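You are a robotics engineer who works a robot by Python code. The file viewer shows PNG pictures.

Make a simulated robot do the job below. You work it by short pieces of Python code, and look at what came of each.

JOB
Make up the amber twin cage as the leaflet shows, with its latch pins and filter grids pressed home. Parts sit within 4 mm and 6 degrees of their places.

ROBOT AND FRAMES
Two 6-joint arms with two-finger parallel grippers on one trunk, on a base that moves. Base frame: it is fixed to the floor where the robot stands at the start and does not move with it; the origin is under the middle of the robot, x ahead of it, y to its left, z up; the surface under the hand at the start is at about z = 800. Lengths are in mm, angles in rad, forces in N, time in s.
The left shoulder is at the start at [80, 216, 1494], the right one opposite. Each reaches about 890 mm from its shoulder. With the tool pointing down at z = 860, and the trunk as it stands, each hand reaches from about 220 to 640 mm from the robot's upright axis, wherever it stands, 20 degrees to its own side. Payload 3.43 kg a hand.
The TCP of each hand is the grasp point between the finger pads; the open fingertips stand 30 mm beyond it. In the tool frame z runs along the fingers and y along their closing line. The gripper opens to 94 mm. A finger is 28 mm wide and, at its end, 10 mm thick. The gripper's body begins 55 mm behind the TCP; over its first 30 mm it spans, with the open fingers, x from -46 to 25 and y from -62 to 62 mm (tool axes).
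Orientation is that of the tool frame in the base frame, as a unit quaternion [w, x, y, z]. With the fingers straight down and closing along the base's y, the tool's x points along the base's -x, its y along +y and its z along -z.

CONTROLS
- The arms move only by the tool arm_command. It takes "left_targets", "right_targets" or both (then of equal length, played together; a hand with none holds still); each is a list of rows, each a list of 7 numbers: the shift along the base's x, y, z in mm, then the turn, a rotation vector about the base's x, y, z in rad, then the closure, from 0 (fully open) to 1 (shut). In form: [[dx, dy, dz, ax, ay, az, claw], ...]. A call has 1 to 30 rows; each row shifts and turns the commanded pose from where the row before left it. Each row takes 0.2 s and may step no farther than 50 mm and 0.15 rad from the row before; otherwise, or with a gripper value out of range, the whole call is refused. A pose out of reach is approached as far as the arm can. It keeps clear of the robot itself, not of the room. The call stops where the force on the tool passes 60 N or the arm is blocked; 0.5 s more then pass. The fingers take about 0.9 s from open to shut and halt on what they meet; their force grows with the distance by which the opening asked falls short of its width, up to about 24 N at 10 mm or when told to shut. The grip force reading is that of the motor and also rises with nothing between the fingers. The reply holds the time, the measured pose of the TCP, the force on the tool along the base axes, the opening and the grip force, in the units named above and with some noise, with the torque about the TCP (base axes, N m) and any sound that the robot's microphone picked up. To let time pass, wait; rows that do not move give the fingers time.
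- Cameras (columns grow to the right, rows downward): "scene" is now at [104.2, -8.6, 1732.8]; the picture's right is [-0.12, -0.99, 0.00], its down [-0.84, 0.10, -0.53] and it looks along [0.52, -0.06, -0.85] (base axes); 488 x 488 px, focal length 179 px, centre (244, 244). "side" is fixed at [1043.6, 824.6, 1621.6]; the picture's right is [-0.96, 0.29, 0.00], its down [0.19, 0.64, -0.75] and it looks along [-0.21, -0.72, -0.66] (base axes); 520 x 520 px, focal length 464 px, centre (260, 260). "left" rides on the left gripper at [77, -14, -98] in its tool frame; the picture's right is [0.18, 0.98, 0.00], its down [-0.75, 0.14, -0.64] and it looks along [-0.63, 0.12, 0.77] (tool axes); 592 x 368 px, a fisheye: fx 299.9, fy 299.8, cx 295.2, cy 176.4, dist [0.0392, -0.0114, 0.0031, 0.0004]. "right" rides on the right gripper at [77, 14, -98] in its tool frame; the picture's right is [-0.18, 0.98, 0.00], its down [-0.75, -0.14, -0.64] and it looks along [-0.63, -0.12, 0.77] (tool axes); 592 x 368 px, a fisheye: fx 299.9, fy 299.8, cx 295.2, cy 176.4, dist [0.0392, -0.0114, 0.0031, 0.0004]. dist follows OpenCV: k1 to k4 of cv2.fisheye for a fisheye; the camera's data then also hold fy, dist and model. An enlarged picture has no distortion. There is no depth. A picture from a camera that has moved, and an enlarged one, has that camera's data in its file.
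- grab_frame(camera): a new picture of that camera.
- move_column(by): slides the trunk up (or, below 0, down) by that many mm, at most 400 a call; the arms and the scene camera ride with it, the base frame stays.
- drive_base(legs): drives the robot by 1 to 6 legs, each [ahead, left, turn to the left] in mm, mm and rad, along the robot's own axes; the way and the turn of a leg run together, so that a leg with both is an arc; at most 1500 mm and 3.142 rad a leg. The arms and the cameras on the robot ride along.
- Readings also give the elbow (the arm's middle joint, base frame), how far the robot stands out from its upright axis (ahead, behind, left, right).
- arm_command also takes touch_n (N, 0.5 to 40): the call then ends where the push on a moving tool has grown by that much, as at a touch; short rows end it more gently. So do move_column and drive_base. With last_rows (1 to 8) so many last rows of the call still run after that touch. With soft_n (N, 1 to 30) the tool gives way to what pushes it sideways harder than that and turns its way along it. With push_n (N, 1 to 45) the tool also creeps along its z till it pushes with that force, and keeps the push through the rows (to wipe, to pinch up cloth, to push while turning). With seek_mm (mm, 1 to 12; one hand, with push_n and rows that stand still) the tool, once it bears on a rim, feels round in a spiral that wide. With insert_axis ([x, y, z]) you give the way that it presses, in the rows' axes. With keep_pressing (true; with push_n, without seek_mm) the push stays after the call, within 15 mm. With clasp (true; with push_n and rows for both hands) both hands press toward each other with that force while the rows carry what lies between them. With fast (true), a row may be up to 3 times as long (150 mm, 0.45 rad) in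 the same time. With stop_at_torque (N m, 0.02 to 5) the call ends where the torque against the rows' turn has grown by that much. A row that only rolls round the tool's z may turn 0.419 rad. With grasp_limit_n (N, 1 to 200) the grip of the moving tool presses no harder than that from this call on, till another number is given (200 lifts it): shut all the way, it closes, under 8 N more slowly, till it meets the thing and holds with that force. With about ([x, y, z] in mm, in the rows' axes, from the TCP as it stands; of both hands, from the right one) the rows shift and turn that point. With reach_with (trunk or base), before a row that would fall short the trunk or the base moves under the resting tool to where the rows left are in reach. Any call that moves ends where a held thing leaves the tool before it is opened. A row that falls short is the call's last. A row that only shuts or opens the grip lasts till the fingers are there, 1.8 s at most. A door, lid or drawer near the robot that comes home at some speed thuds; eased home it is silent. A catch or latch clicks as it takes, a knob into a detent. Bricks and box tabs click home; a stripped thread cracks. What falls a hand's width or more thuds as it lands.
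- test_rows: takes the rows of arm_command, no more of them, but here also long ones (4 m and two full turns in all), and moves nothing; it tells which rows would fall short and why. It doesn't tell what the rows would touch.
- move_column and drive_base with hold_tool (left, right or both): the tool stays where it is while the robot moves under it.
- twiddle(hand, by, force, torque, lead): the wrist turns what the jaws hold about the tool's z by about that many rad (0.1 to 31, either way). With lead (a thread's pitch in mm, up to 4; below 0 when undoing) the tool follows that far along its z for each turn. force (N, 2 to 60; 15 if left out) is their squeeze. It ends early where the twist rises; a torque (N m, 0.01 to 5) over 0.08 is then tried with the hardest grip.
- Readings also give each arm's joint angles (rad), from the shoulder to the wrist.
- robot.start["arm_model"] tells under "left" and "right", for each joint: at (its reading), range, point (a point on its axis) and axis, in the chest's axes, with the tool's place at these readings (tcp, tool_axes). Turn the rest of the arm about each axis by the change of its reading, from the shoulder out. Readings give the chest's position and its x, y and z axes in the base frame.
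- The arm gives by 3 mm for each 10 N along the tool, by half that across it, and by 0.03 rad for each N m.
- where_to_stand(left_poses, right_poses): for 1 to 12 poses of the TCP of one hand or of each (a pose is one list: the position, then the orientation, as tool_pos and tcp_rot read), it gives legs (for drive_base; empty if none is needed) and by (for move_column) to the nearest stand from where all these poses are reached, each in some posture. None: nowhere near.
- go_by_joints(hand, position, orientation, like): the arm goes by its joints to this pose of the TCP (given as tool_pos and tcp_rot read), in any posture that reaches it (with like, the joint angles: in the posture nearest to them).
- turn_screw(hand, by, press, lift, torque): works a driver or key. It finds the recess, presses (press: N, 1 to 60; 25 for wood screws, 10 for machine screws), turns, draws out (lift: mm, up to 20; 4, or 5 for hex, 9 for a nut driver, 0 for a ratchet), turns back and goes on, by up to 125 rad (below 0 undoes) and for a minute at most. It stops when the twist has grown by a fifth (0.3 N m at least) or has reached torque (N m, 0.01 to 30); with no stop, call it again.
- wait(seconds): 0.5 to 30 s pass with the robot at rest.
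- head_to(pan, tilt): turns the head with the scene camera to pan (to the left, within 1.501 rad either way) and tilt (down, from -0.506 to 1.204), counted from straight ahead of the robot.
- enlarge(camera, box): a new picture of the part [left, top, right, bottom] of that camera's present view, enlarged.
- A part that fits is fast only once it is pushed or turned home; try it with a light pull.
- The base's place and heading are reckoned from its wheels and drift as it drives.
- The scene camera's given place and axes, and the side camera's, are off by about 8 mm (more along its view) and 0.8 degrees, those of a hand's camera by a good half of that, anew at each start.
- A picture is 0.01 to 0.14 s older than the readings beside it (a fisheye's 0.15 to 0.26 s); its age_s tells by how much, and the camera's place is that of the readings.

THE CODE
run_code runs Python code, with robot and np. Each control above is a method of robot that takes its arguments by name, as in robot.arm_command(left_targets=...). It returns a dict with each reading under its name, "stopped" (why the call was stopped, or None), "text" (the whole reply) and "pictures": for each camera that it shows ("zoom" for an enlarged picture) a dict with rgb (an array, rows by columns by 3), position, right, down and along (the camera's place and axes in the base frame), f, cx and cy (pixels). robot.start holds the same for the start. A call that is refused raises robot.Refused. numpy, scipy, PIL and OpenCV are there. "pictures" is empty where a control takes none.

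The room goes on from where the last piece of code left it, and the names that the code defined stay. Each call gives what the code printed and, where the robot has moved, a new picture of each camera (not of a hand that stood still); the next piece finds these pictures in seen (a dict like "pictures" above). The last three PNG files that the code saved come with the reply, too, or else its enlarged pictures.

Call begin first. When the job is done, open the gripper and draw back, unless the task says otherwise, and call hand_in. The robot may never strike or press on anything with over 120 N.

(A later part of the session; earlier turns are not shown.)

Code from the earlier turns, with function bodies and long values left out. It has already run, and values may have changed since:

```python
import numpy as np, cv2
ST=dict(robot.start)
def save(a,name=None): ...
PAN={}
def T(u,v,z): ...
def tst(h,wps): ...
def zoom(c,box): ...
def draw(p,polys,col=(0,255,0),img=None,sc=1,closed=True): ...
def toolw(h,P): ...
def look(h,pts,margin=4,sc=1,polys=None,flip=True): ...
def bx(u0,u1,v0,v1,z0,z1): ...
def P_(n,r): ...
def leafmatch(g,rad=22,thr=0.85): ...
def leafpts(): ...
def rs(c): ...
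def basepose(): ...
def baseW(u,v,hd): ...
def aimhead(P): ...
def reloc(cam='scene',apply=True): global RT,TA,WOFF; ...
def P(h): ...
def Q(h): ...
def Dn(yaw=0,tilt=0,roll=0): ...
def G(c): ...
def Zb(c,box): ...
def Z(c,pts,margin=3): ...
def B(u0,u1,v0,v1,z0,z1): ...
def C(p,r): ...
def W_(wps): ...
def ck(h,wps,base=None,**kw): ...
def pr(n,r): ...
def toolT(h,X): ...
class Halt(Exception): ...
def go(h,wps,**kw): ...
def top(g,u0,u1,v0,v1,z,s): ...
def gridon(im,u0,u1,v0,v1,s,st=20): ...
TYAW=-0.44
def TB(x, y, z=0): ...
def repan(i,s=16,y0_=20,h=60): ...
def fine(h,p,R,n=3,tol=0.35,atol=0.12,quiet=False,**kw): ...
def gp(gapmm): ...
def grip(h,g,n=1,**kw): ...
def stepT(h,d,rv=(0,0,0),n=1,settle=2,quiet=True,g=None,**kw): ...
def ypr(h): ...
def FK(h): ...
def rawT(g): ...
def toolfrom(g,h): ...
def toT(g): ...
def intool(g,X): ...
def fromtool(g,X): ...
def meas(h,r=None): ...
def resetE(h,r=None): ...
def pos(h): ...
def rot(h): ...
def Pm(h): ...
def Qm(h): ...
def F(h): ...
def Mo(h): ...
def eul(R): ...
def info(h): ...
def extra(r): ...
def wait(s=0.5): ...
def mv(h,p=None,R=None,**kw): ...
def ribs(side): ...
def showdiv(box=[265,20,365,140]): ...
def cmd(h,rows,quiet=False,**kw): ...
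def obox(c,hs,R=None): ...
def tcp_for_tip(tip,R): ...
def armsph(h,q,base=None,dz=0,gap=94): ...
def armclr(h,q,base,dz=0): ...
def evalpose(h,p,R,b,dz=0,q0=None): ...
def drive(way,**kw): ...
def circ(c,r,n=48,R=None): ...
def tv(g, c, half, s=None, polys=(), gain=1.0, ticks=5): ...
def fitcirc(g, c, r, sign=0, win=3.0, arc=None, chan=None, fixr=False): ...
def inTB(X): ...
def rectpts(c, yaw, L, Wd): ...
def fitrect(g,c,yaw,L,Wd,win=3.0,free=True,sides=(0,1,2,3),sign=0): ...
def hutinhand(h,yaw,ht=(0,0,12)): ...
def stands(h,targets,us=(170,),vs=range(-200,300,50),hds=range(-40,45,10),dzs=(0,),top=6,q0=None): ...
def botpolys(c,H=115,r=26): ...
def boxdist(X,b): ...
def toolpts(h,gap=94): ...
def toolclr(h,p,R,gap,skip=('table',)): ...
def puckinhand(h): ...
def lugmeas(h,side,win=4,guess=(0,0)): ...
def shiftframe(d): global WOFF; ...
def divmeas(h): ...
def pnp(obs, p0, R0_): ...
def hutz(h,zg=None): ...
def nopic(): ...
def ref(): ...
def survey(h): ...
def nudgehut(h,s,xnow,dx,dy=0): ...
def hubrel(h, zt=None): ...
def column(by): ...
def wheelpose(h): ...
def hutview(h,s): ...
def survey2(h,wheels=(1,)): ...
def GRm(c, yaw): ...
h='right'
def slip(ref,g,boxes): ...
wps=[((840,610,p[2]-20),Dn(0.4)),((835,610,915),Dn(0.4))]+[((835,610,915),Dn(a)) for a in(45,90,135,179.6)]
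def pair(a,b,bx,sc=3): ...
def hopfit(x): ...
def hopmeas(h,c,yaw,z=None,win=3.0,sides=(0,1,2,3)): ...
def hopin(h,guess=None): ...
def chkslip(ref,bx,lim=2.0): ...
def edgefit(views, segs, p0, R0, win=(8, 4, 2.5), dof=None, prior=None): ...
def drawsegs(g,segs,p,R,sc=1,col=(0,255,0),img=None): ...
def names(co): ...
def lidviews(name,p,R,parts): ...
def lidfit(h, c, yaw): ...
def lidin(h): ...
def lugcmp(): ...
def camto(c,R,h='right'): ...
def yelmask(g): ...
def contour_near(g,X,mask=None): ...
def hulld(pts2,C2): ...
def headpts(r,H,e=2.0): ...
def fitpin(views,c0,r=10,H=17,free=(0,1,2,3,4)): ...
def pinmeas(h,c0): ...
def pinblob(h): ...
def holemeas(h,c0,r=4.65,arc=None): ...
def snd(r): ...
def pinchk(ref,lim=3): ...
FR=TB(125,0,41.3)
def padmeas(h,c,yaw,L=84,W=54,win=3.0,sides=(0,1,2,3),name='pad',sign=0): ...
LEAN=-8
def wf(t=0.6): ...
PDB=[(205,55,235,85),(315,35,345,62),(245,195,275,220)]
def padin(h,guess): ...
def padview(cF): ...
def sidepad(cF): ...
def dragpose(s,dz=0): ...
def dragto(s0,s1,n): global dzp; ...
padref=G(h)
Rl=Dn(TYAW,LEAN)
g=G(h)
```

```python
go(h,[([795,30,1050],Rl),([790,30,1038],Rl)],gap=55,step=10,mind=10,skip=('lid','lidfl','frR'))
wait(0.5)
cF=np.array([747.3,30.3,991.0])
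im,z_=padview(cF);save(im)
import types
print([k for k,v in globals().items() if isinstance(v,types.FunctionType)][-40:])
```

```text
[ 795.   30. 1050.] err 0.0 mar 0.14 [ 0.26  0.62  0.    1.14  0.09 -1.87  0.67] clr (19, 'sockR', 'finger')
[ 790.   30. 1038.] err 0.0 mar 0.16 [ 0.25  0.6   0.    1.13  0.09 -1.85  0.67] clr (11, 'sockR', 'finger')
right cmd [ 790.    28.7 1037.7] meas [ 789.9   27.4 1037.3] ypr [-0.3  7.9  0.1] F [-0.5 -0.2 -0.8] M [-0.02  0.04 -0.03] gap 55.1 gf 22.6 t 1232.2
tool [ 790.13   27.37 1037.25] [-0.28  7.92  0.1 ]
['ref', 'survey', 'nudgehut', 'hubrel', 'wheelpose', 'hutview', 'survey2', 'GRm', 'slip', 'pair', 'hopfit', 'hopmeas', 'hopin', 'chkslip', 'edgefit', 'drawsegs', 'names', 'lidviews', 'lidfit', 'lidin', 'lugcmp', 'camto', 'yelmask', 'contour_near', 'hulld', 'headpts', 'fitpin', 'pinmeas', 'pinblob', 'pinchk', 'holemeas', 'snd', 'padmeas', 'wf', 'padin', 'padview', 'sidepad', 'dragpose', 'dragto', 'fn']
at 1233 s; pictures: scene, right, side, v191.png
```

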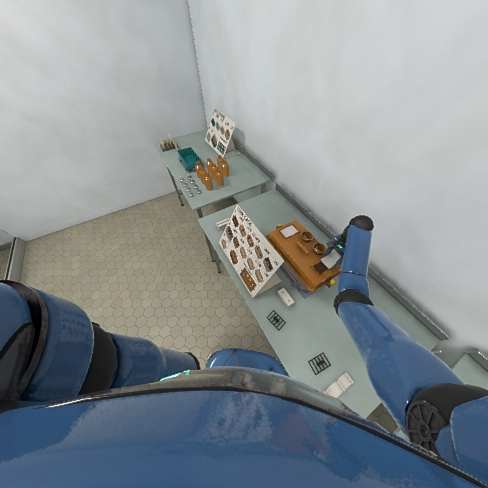

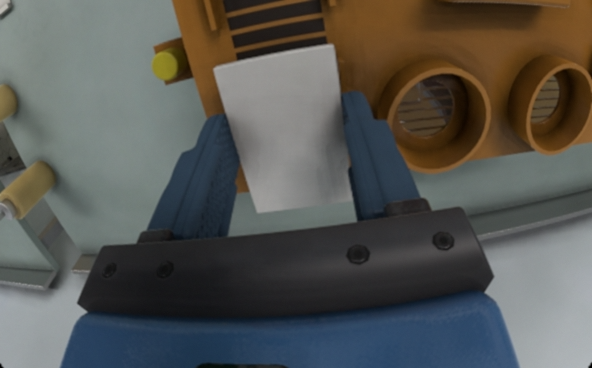

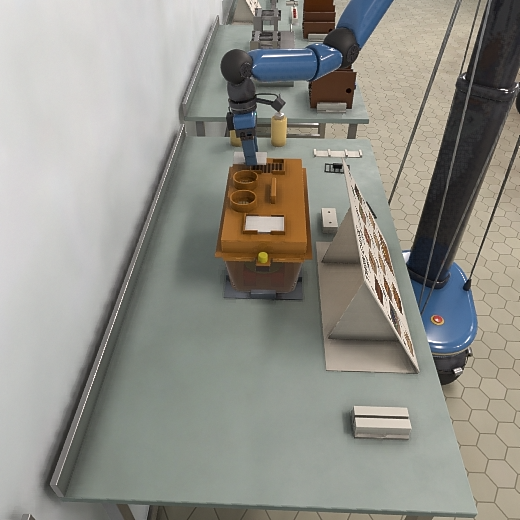

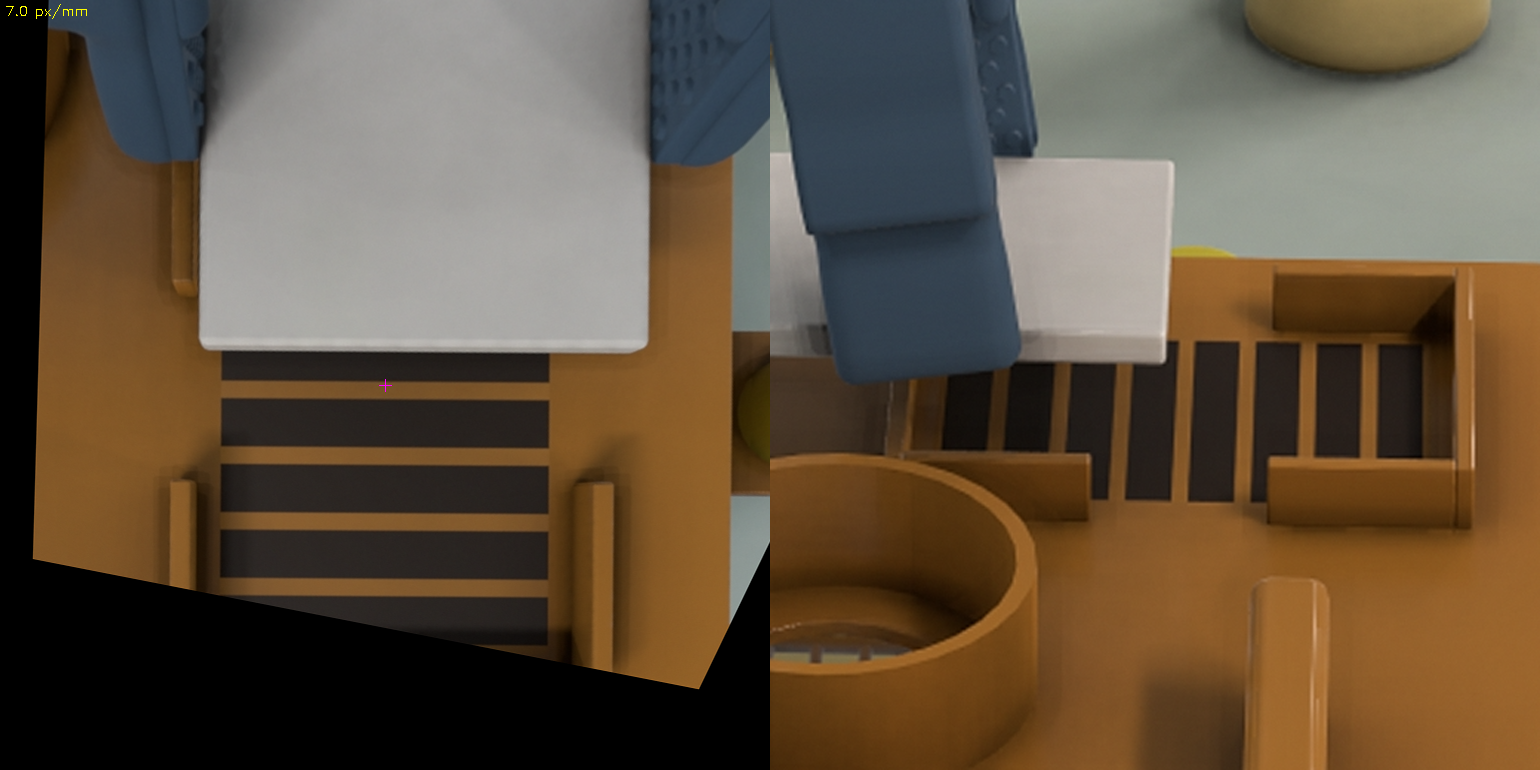

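```python
stepT(h,[-44,2.4,-3],rv=[0,0,-0.2],n=8)
stepT(h,[0,0,-4],n=2)
wait(0.5)
cF=np.array([748.0,29.3,991.0])
im,z_=padview(cF);save(im)
f,d,dy,z2=padin(h,np.array([1.8,-0.3,-25.3]))
```

```text
tool [ 746.7    31.47 1031.16] [-0.75  7.93  0.03]
pad [ 748.86   31.4  1005.86] yaw -0.94 L 86.4 W 55.5 q 0.93 | -TCP [  2.15  -0.07 -25.3 ] dyaw -0.19
at 1236 s; pictures: scene, right, side, v192.png
```

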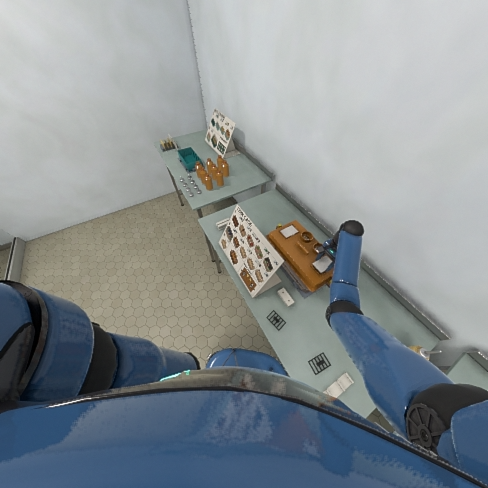

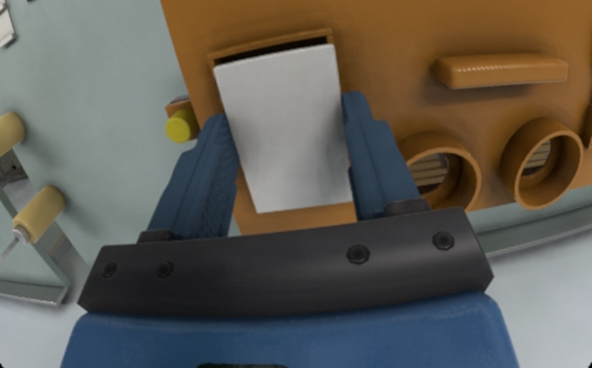

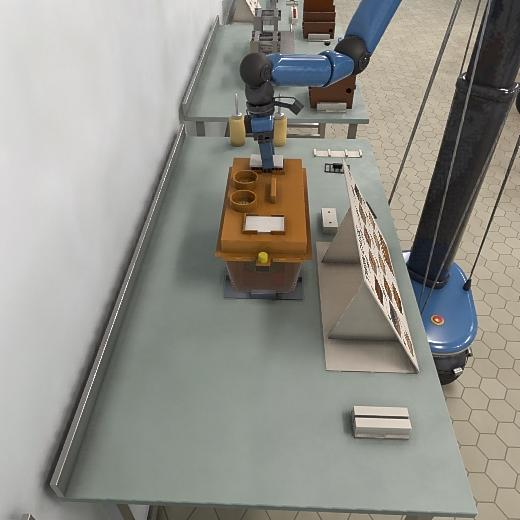

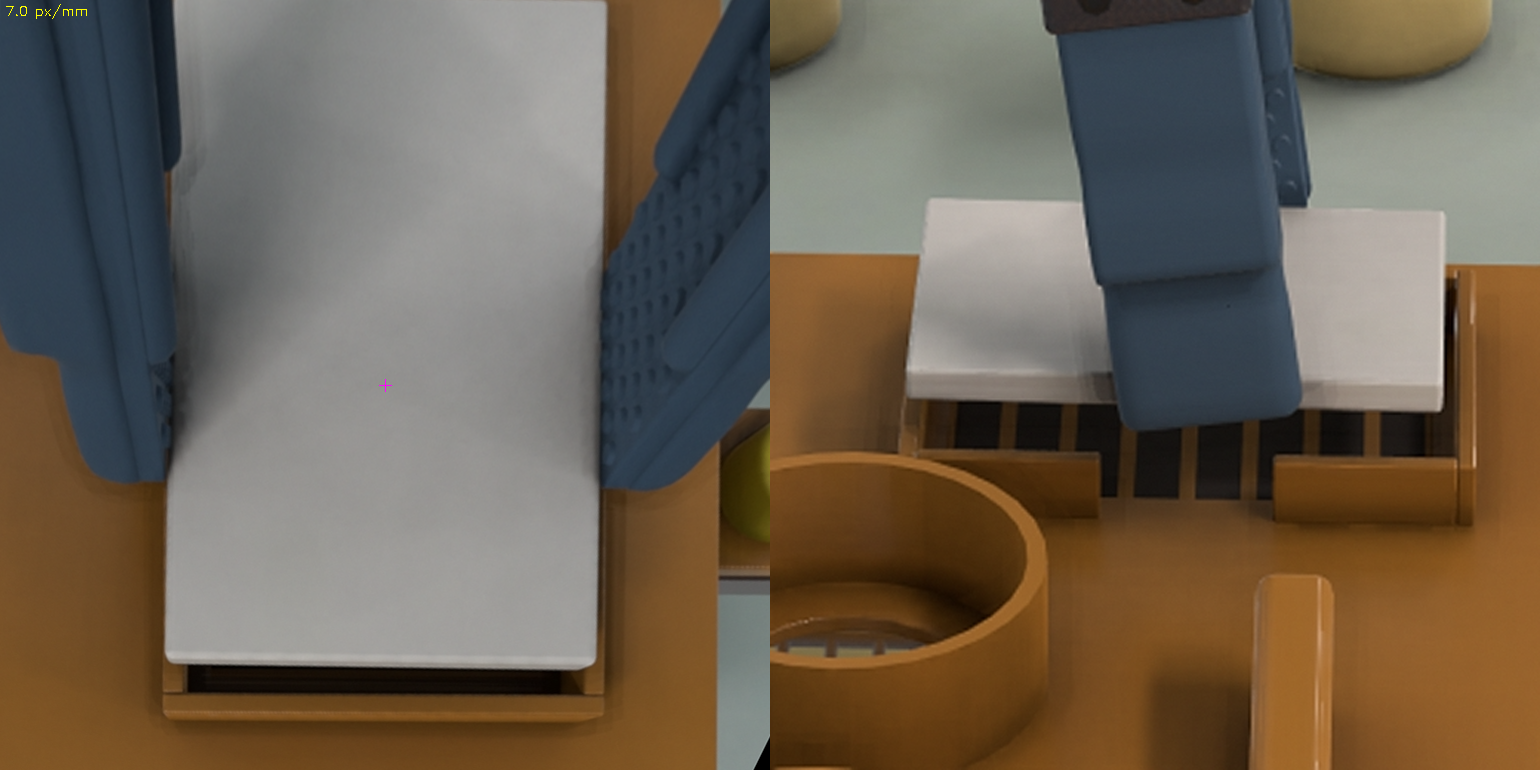

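```python
stepT(h,[-2.1,-1.9,-5],rv=[0,0,0.3],n=3)
wait(0.5)
cF=np.array([746.7,29.4,991.0])
im,z_=padview(cF);save(im)
f,d,dy,z2=padin(h,np.array([1.8,-0.3,-25.3]))
print(F(h))
```

```text
tool [ 742.9    29.54 1025.78] [-0.32  8.01  0.  ]
pad [ 744.99   29.48 1000.48] yaw -0.55 L 86.3 W 55.4 q 0.92 | -TCP [  2.09  -0.06 -25.3 ] dyaw -0.23
[ 0.213 -0.667 -0.4  ]
at 1238 s; pictures: scene, right, side, v193.png
```

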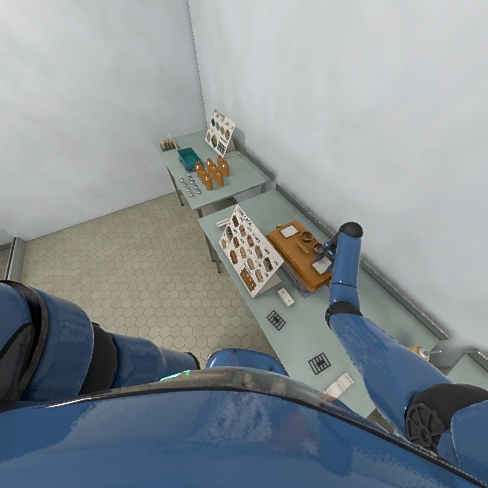

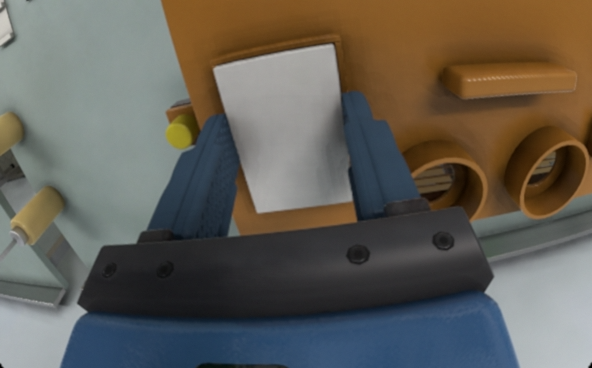

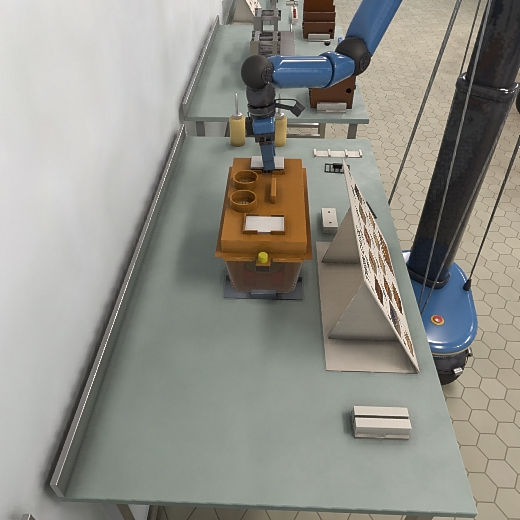

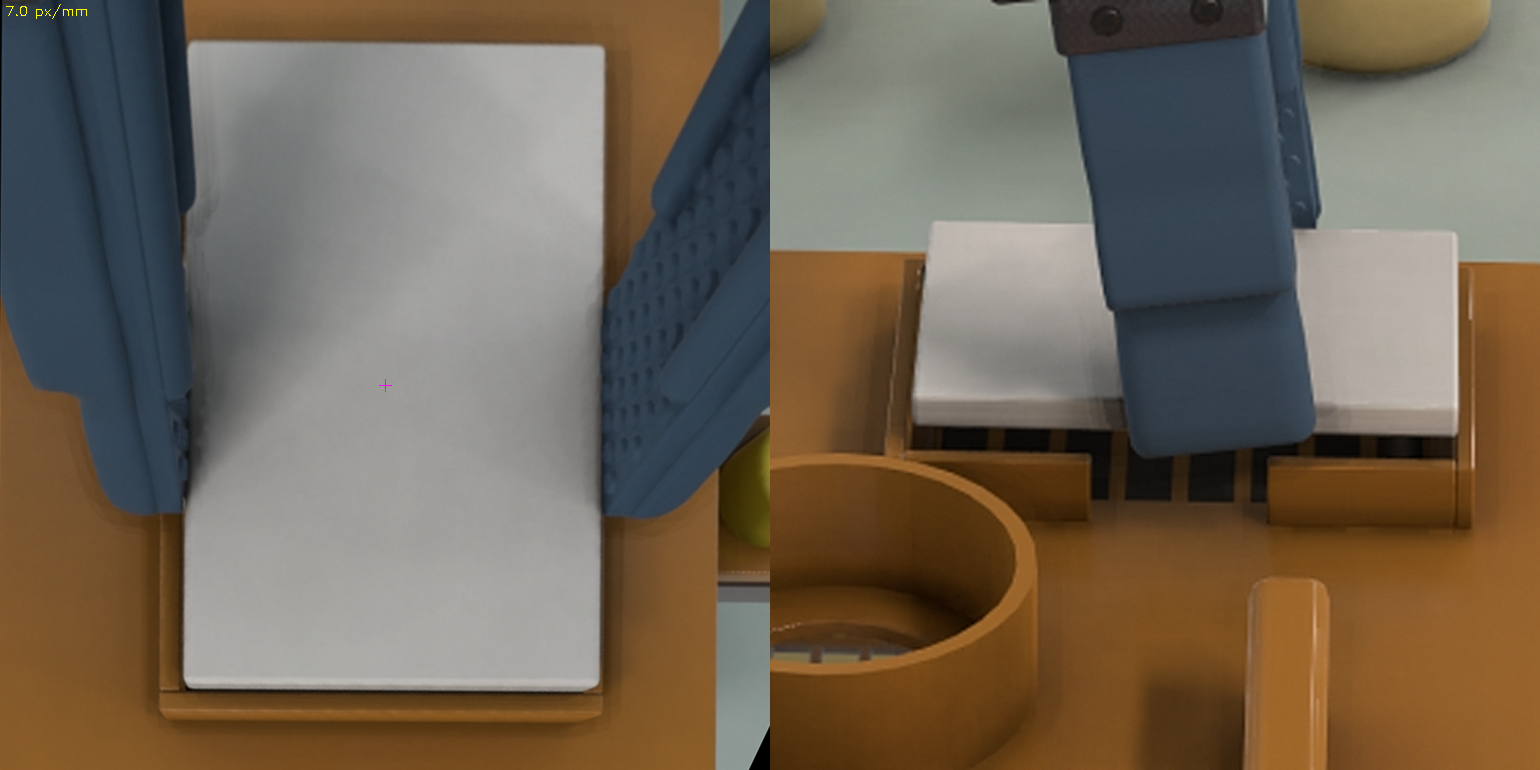

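```python
F0_=wf(0.6)
stepT(h,[0.5,0.4,-2],n=2)
print(wf(0.5)-F0_,Pm(h))
im,z_=padview(cF);save(im)
```

```text
[0.191 0.061 0.1  ] [ 742.846   29.156 1022.961]
tool [ 742.45   29.1  1022.75] [-0.39  7.93  0.08]
at 1240 s; pictures: scene, side, v194.png
```

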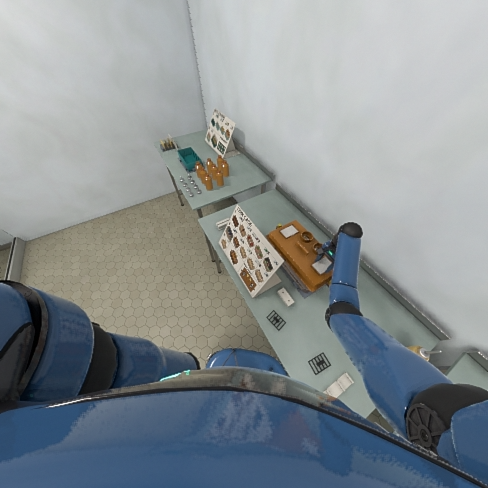

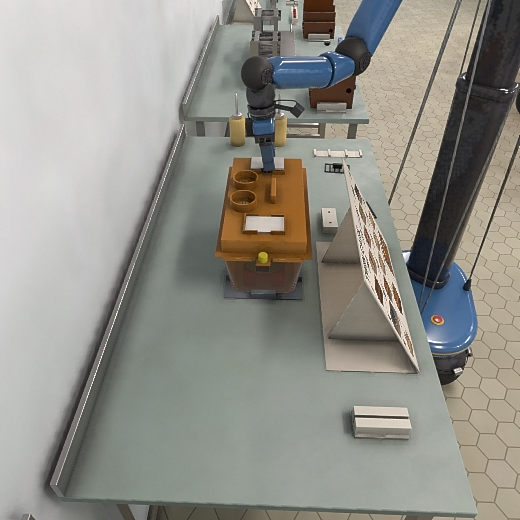

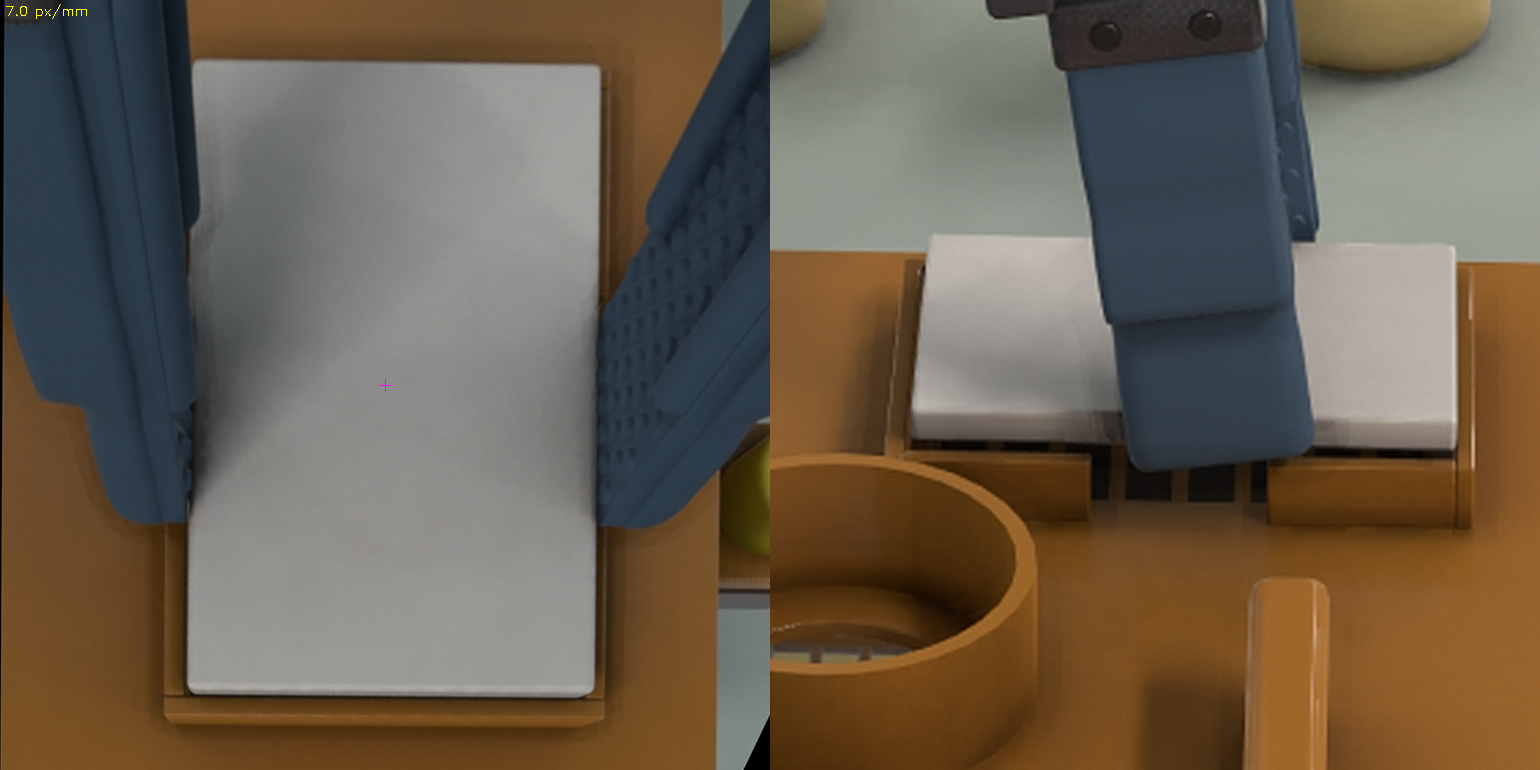

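```python
for i in range(5):
    stepT(h,[0.1 if i<2 else 0,0,-1.0],n=1)
    dF=wf(0.5)-F0_;print(dF.round(1),Pm(h).round(1),Mo(h).round(2))
    if dF[2]>1.5: break
im,z_=padview(cF);save(im)
```

```text
[ 0.8 -0.3  0.8] [ 744.5   31.  1022.4] [ 0.03 -0.02  0.03]
[ 0.2 -1.3  0.2] [ 744.4   31.6 1022.3] [ 0.02 -0.03  0.01]
[-0.1 -0.4  0.4] [ 744.5   31.6 1021.8] [-0.    0.01 -0.01]
[ 0.2 -0.7 -0.1] [ 744.5   30.5 1020. ] [ 0.02  0.02 -0.01]
[1.4 1.  0.5] [ 744.2   30.  1019.8] [-0.   -0.02  0.  ]
tool [ 744.43   30.63 1019.83] [-0.27  7.94  0.09]
at 1246 s; pictures: scene, right, side, v195.png
```

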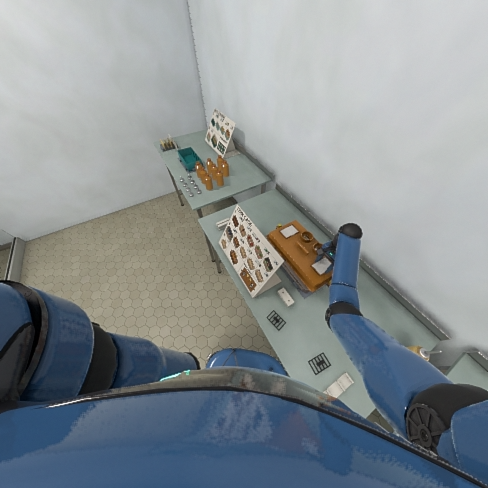

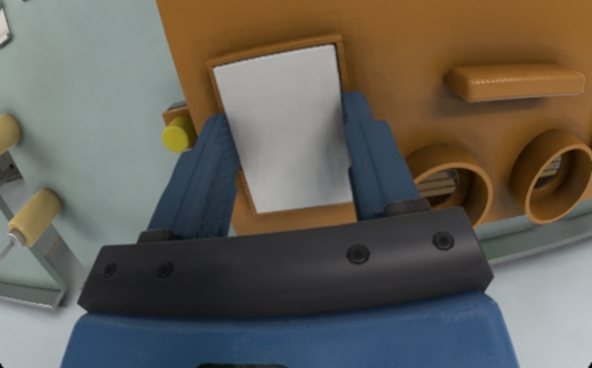

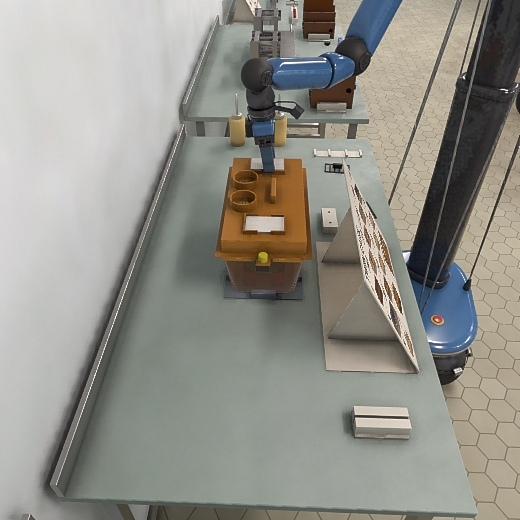

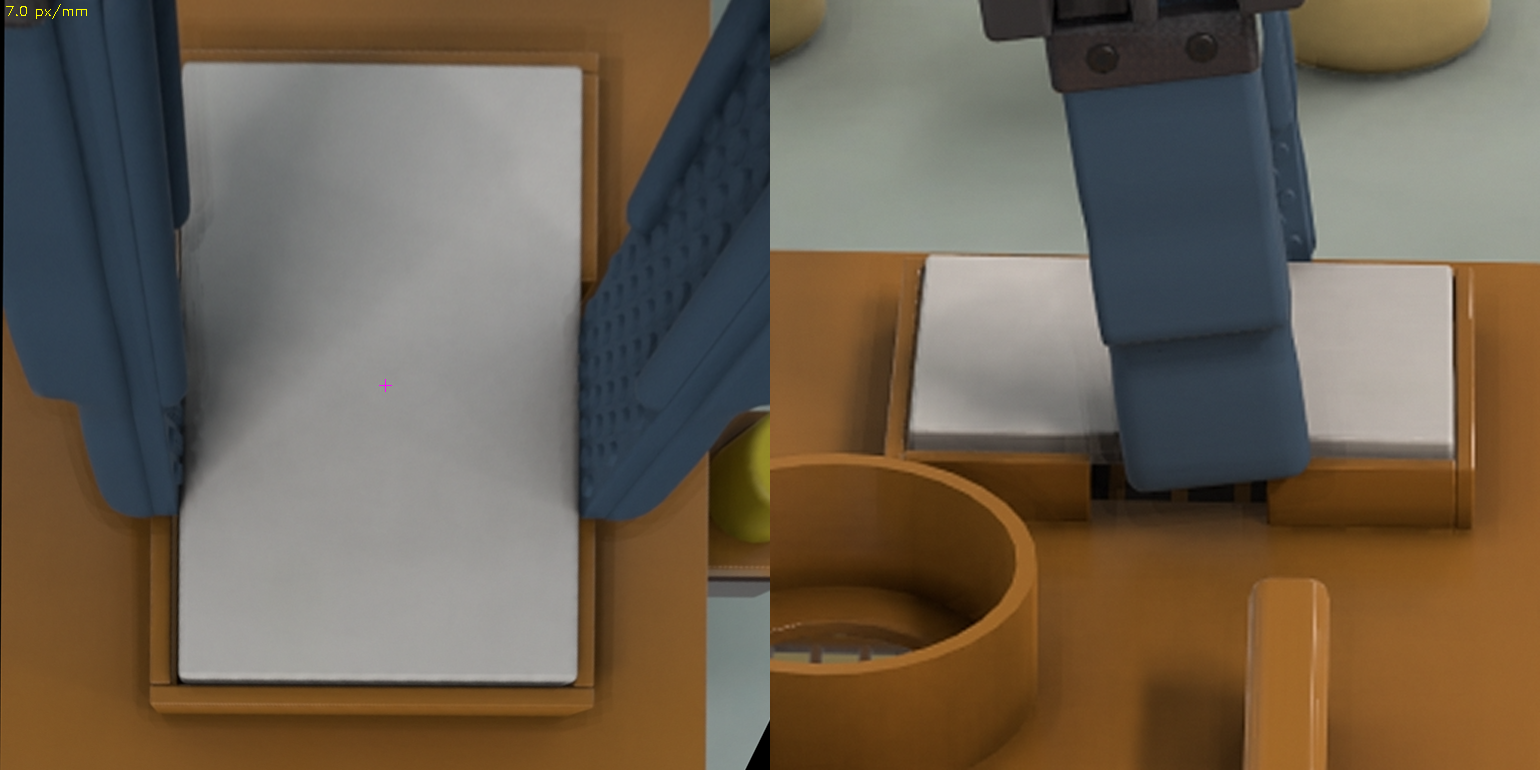

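```python
for i in range(3):
    stepT(h,[0,0,-0.7],n=1)
    dF=wf(0.5)-F0_;print(dF.round(1),Pm(h).round(1),Mo(h).round(2))
    if dF[2]>1.5: break
for i in range(4):
    if dF[2]<0.8: break
    stepT(h,[0,0,0.6],n=1)
    dF=wf(0.5)-F0_;print('up',dF.round(1),Pm(h).round(1))
grip(h,gp(60),3);wait(0.6)
im,z_=padview(cF);save(im)
```

```text
[2.9 0.2 3.5] [ 743.    29.5 1020.2] [-0.   -0.05  0.03]
up [0.8 0.1 3.5] [ 743.7   30.  1019.4]
up [-0.2 -0.9  1.3] [ 743.7   30.  1019.5]
up [ 0.1 -0.2 -0.1] [ 742.9   29.8 1020.9]
right cmd [ 744.6   29.7 1019.9] meas [ 742.9   29.9 1020.6] ypr [-0.3  8.   0. ] F [-0.1 -0.3  0.1] M [ 0.02 -0.02 -0.02] gap 60.0 gf 0.1 t 1252.0
tool [ 742.52   29.93 1020.51] [-0.28  7.99 -0.02]
at 1253 s; pictures: scene, right, side, v196.png
```

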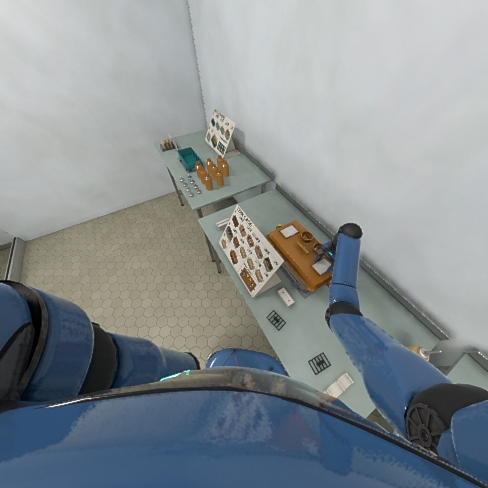

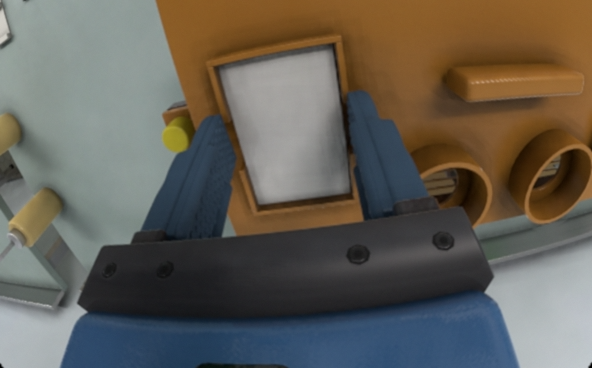

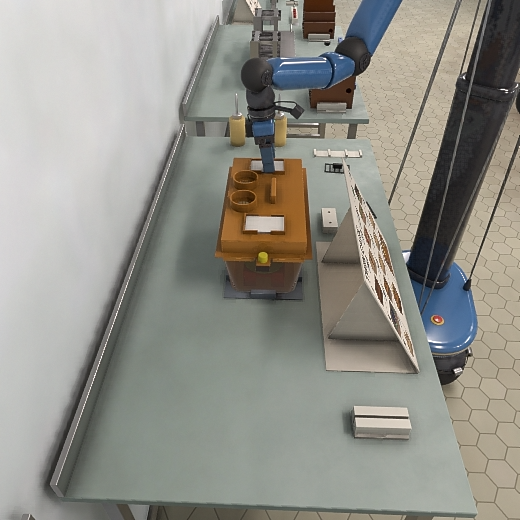

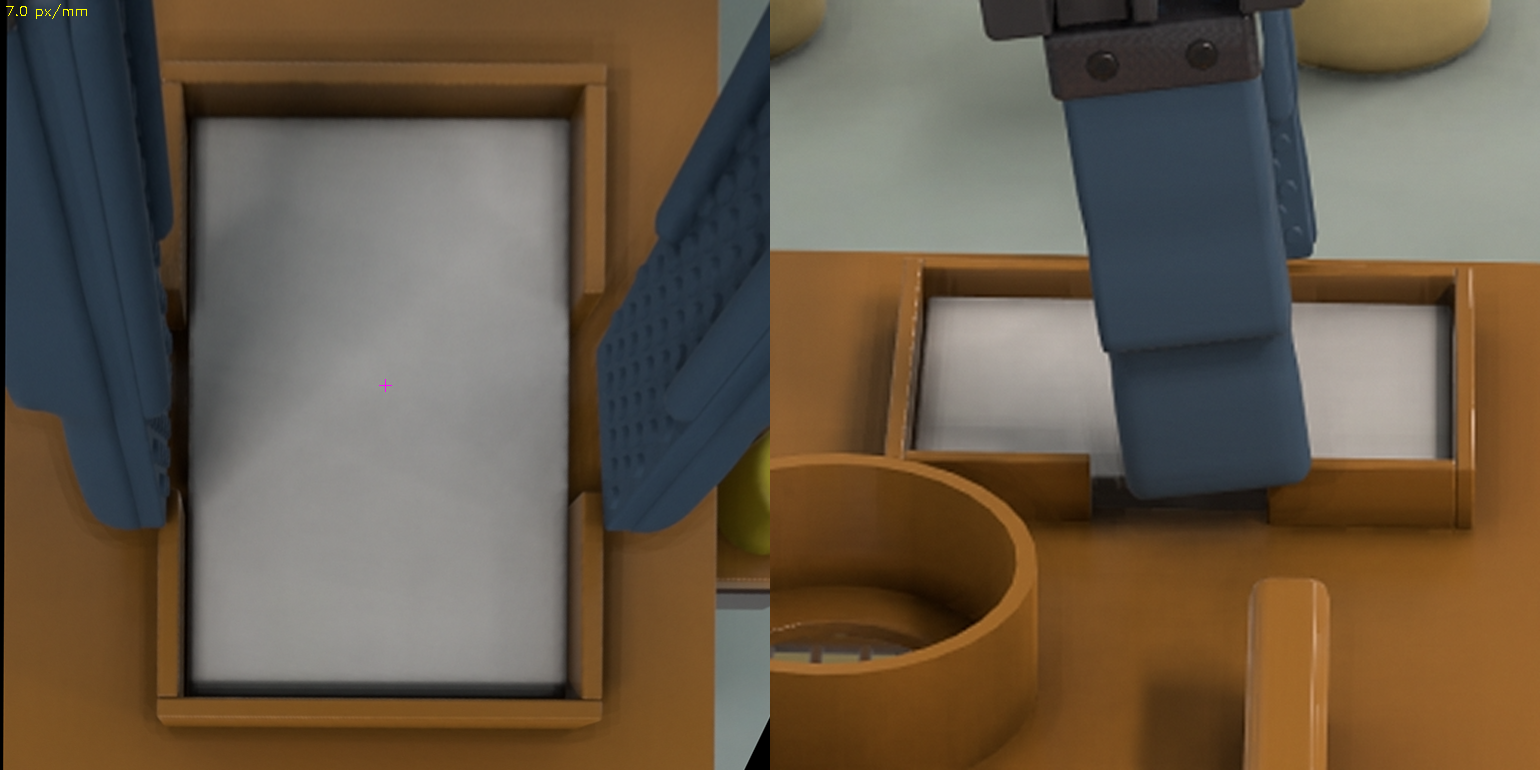

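```python
stepT(h,[0,0,25],n=3)
print(PAN.keys())
ims=[]
for k in (10,11,'fin','top'):
    try:
        im=repan(k) if not isinstance(PAN[k],np.ndarray) or PAN[k].ndim!=3 else PAN[k]
        ims.append(im)
    except Exception as e: print(k,e)
print([None if i is None else getattr(i,'shape',type(i)) for i in ims])
```

```text
dict_keys([3, 4, 8, 9, 5, 10, 'top', 'fin', 11])
fin unsupported operand type(s) for -: 'str' and 'int'
top unsupported operand type(s) for -: 'str' and 'int'
[(960, 1312, 3), (960, 1312, 3)]
at 1254 s; pictures: scene, right, side
```

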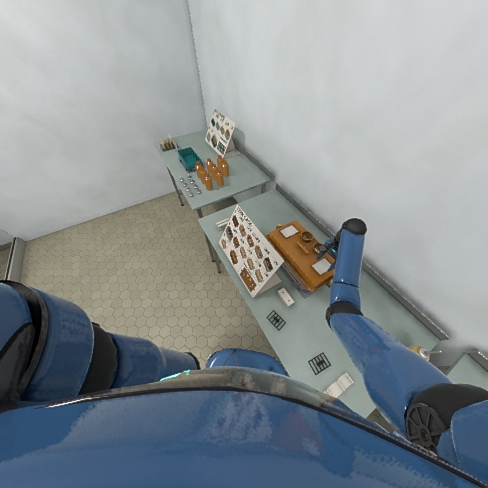

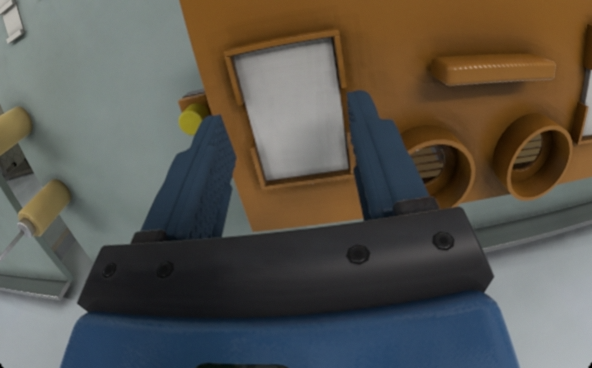

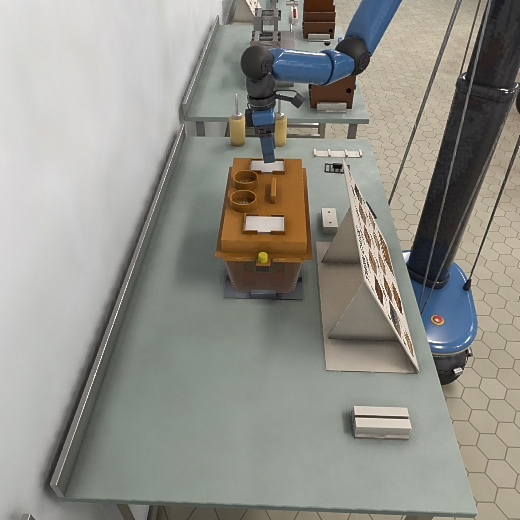

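```python
save(np.hstack([cv2.resize(repan(10,y0_=0,h=85),None,fx=0.7,fy=0.7),cv2.resize(repan(11,y0_=0,h=85),None,fx=0.7,fy=0.7)]))
print([type(x) for x in PAN['fin']], [getattr(x,'shape',None) for x in PAN['fin']])
a=PAN['fin'][0];b=PAN['top'][0]
H=min(a.shape[0],b.shape[0],900)
save(np.hstack([cv2.resize(a,None,fx=H/a.shape[0],fy=H/a.shape[0])[:H],cv2.resize(b,None,fx=H/b.shape[0],fy=H/b.shape[0])[:H]]))
za=Z('scene',C(np.array([468,-28,808]),55));zb=Z('scene',C(np.array([517,-274,808]),55));zc=Z('scene',C(np.array([500,-376,810]),90))
save(np.hstack([za['rgb'],zb['rgb'],zc['rgb']]))
```

```text
[<class 'numpy.ndarray'>, <class 'dict'>] [(686, 1120, 3), None]
at 1254 s; pictures: v197.png, v199.png
```

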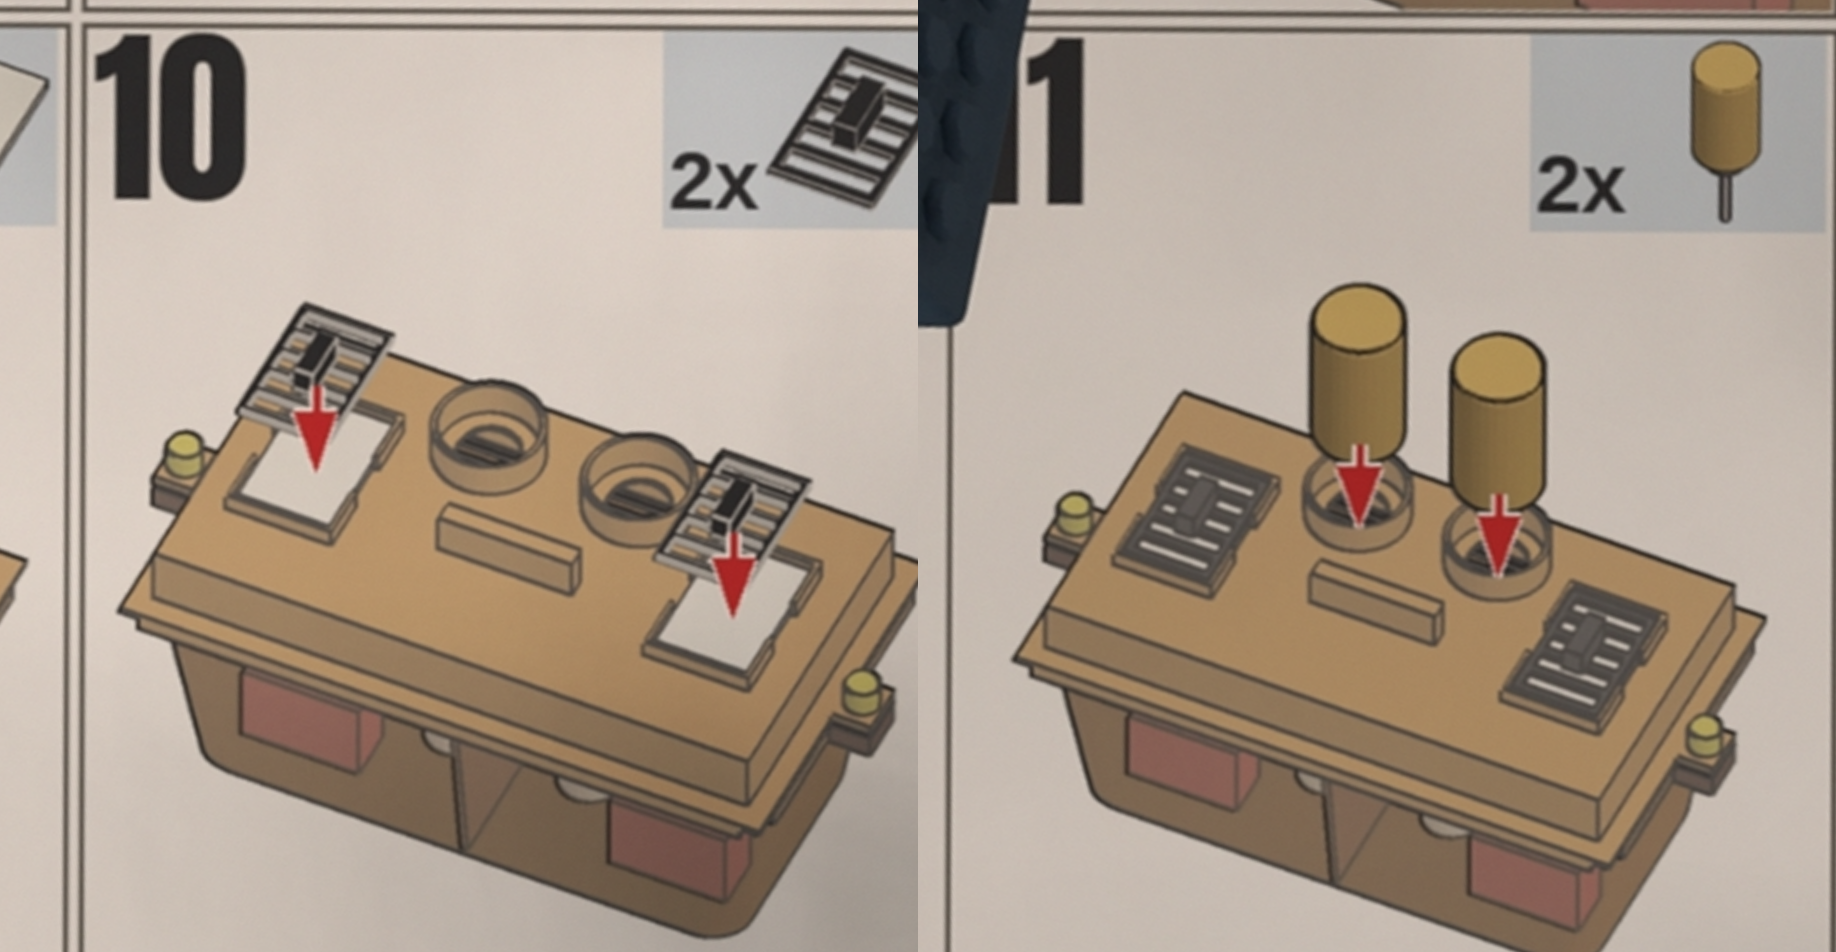

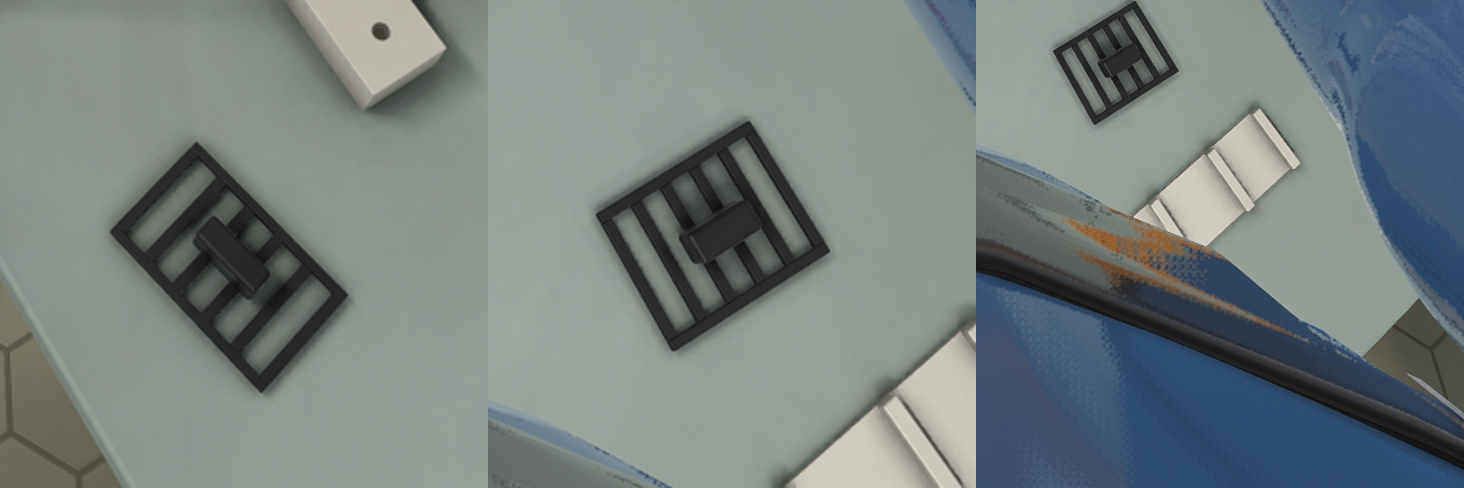

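```python
fa=fitrect(za,[468,-28,804],97,84,54,win=8,sign=1);fa=fitrect(za,fa[0],fa[1],84,54,win=2,sign=1);print(fa)
fb=fitrect(zb,[517,-274,804],-6,84,54,win=8,sign=1);fb=fitrect(zb,fb[0],fb[1],84,54,win=2,sign=1);print(fb)
save(np.hstack([tv(za,fa[0],60,polys=[rectpts(fa[0],fa[1],fa[2],fa[3])]),tv(zb,fb[0],60,polys=[rectpts(fb[0],fb[1],fb[2],fb[3])])]))
t2=[([517,-274,836],Dn(-6,0)),([517,-274,960],Dn(-6,0))]
tR=[([747,30,1050],Dn(0,0)),([747,30,1015],Dn(0,0))]
tL=[([749,281,1050],Dn(0,0)),([749,281,1015],Dn(0,0))]
print('fg2+R');o=stands(h,t2+tR,us=(60,110,165),vs=range(-230,100,40),hds=range(-20,60,10),top=6)
t1=[([468,-28,836],Dn(90,0)),([468,-28,960],Dn(90,0))]
print('fg1+R');o=stands(h,t1+tR,us=(60,110,165),vs=range(-230,200,40),hds=range(-20,60,10),top=6)
print('fg1+L');o=stands(h,t1+tL,us=(60,110,165),vs=range(-230,300,40),hds=range(-20,60,10),top=6)
```

```text
(array([458.615, -33.89 , 804.   ]), np.float64(102.01514051017006), np.float64(83.81074428189334), np.float64(54.52469135706469), 1.0)
(array([ 514.585, -273.58 ,  804.   ]), np.float64(-5.8044836740268195), np.float64(84.55123084592056), np.float64(53.96053917828936), 1.0)
fg2+R
(43, 110, -230, 40, 0, ['0.66/198', '0.28/269', '0.29/207', '0.40/182'])
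(42, 165, -230, 30, 0, ['0.68/198', '0.30/269', '0.28/207', '0.39/182'])
(42, 165, -190, 20, 0, ['0.66/198', '0.28/269', '0.32/211', '0.44/184'])
(40, 60, -230, 50, 0, ['0.65/198', '0.26/269', '0.30/201', '0.41/182'])
(40, 110, -190, 30, 0, ['0.65/198', '0.27/269', '0.33/208', '0.45/184'])
(40, 165, -230, 20, 0, ['0.65/198', '0.27/269', '0.44/218', '0.48/184'])
fg1+R
(41, 165, -230, 20, 0, ['0.69/118', '0.27/158', '0.44/218', '0.48/184'])
(39, 110, -230, 30, 0, ['0.67/118', '0.26/158', '0.44/218', '0.48/184'])
(38, 60, -230, 40, 0, ['0.66/118', '0.25/158', '0.44/215', '0.48/184'])
(38, 165, -230, 30, 0, ['0.65/118', '0.25/158', '0.28/207', '0.39/182'])
(38, 165, -190, 20, 0, ['0.65/118', '0.25/158', '0.32/211', '0.44/184'])
(38, 165, -150, 10, 0, ['0.65/118', '0.25/158', '0.37/212', '0.50/184'])
fg1+L
(49, 165, -110, 50, 0, ['0.70/118', '0.32/158', '0.35/131', '0.48/123'])
(48, 110, -70, 50, 0, ['0.69/118', '0.32/158', '0.38/132', '0.51/125'])
(48, 165, -70, 40, 0, ['0.69/118', '0.32/158', '0.38/136', '0.52/130'])
(48, 165, 50, 20, 0, ['0.69/118', '0.32/158', '0.35/126', '0.48/117'])
(47, 110, 10, 40, 0, ['0.70/118', '0.33/158', '0.31/117', '0.43/106'])
(47, 165, 10, 30, 0, ['0.69/118', '0.34/158', '0.31/118', '0.43/108'])
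at 1254 s; pictures: v200.png
```

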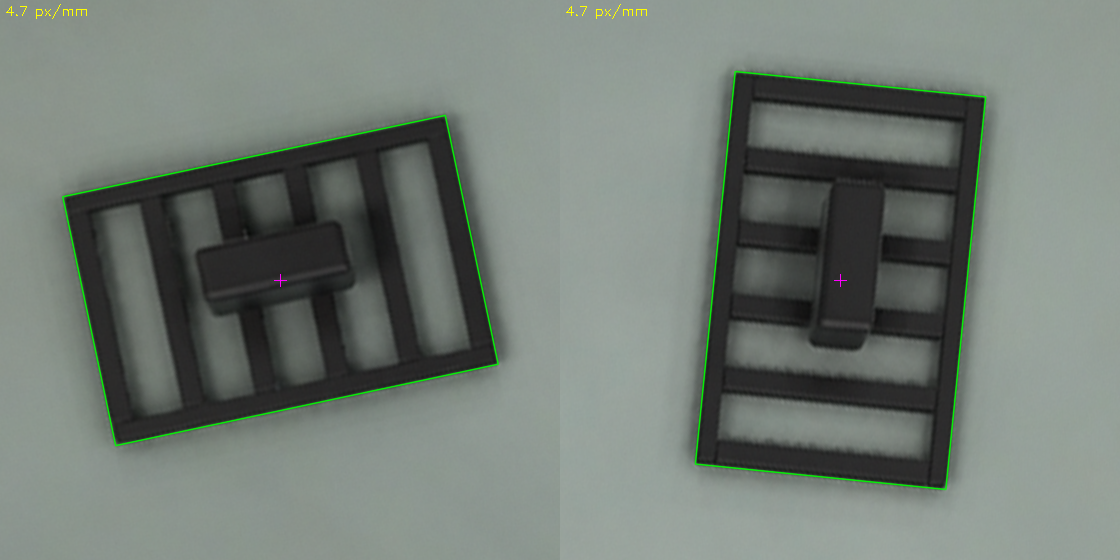

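```python
FG1=np.array([458.6,-33.9,804.]);FG2=np.array([514.6,-273.6,804.])
go(h,[([745,20,1050],Dn(0,-4))],gap=60,verbose=False,mind=10,skip=('frR',))
drive([(130,-100,51.2),(130,-100,10)],mind=18)
aimhead(T(490,330,930));reloc()
print(P(h),eul(Q(h)))
R2=Dn(-5.8,LEAN)
wps=[([640,-280,1030],Dn(-20,0)),([560,-274,930],Dn(-5.8,-4)),([520,-273.6,880],R2),([514,-273.6,837],R2)]
print(ck(h,wps,gap=40));tst(h,W_(wps))
```

```text
right cmd [ 745.2   19.4 1050.3] meas [ 745.8   17.8 1051.1] ypr [0.1 3.8 0.1] F [ 0.3 -0.5 -0.4] M [ 0.06 -0.    0.01] gap 60.0 gf 0.0 t 1254.4
legs [[85.51, 100.71, 0.0], [0.0, 0.0, -0.72]] clear (17, 'lidh', 'finger', 'right')
NOT DRIVEN
Traceback (most recent call last):
  File "code256", line 3, in <module>
    drive([(130,-100,51.2),(130,-100,10)],mind=18)
    ~~~~~^^^^^^^^^^^^^^^^^^^^^^^^^^^^^^^^^^^^^^^^^
  File "code55", line 6, in drive
    if not ok: raise Halt('drive')
               ^^^^^^^^^^^^^^^^^^^
Halt: drive
at 1254 s; pictures: scene, right, side
```

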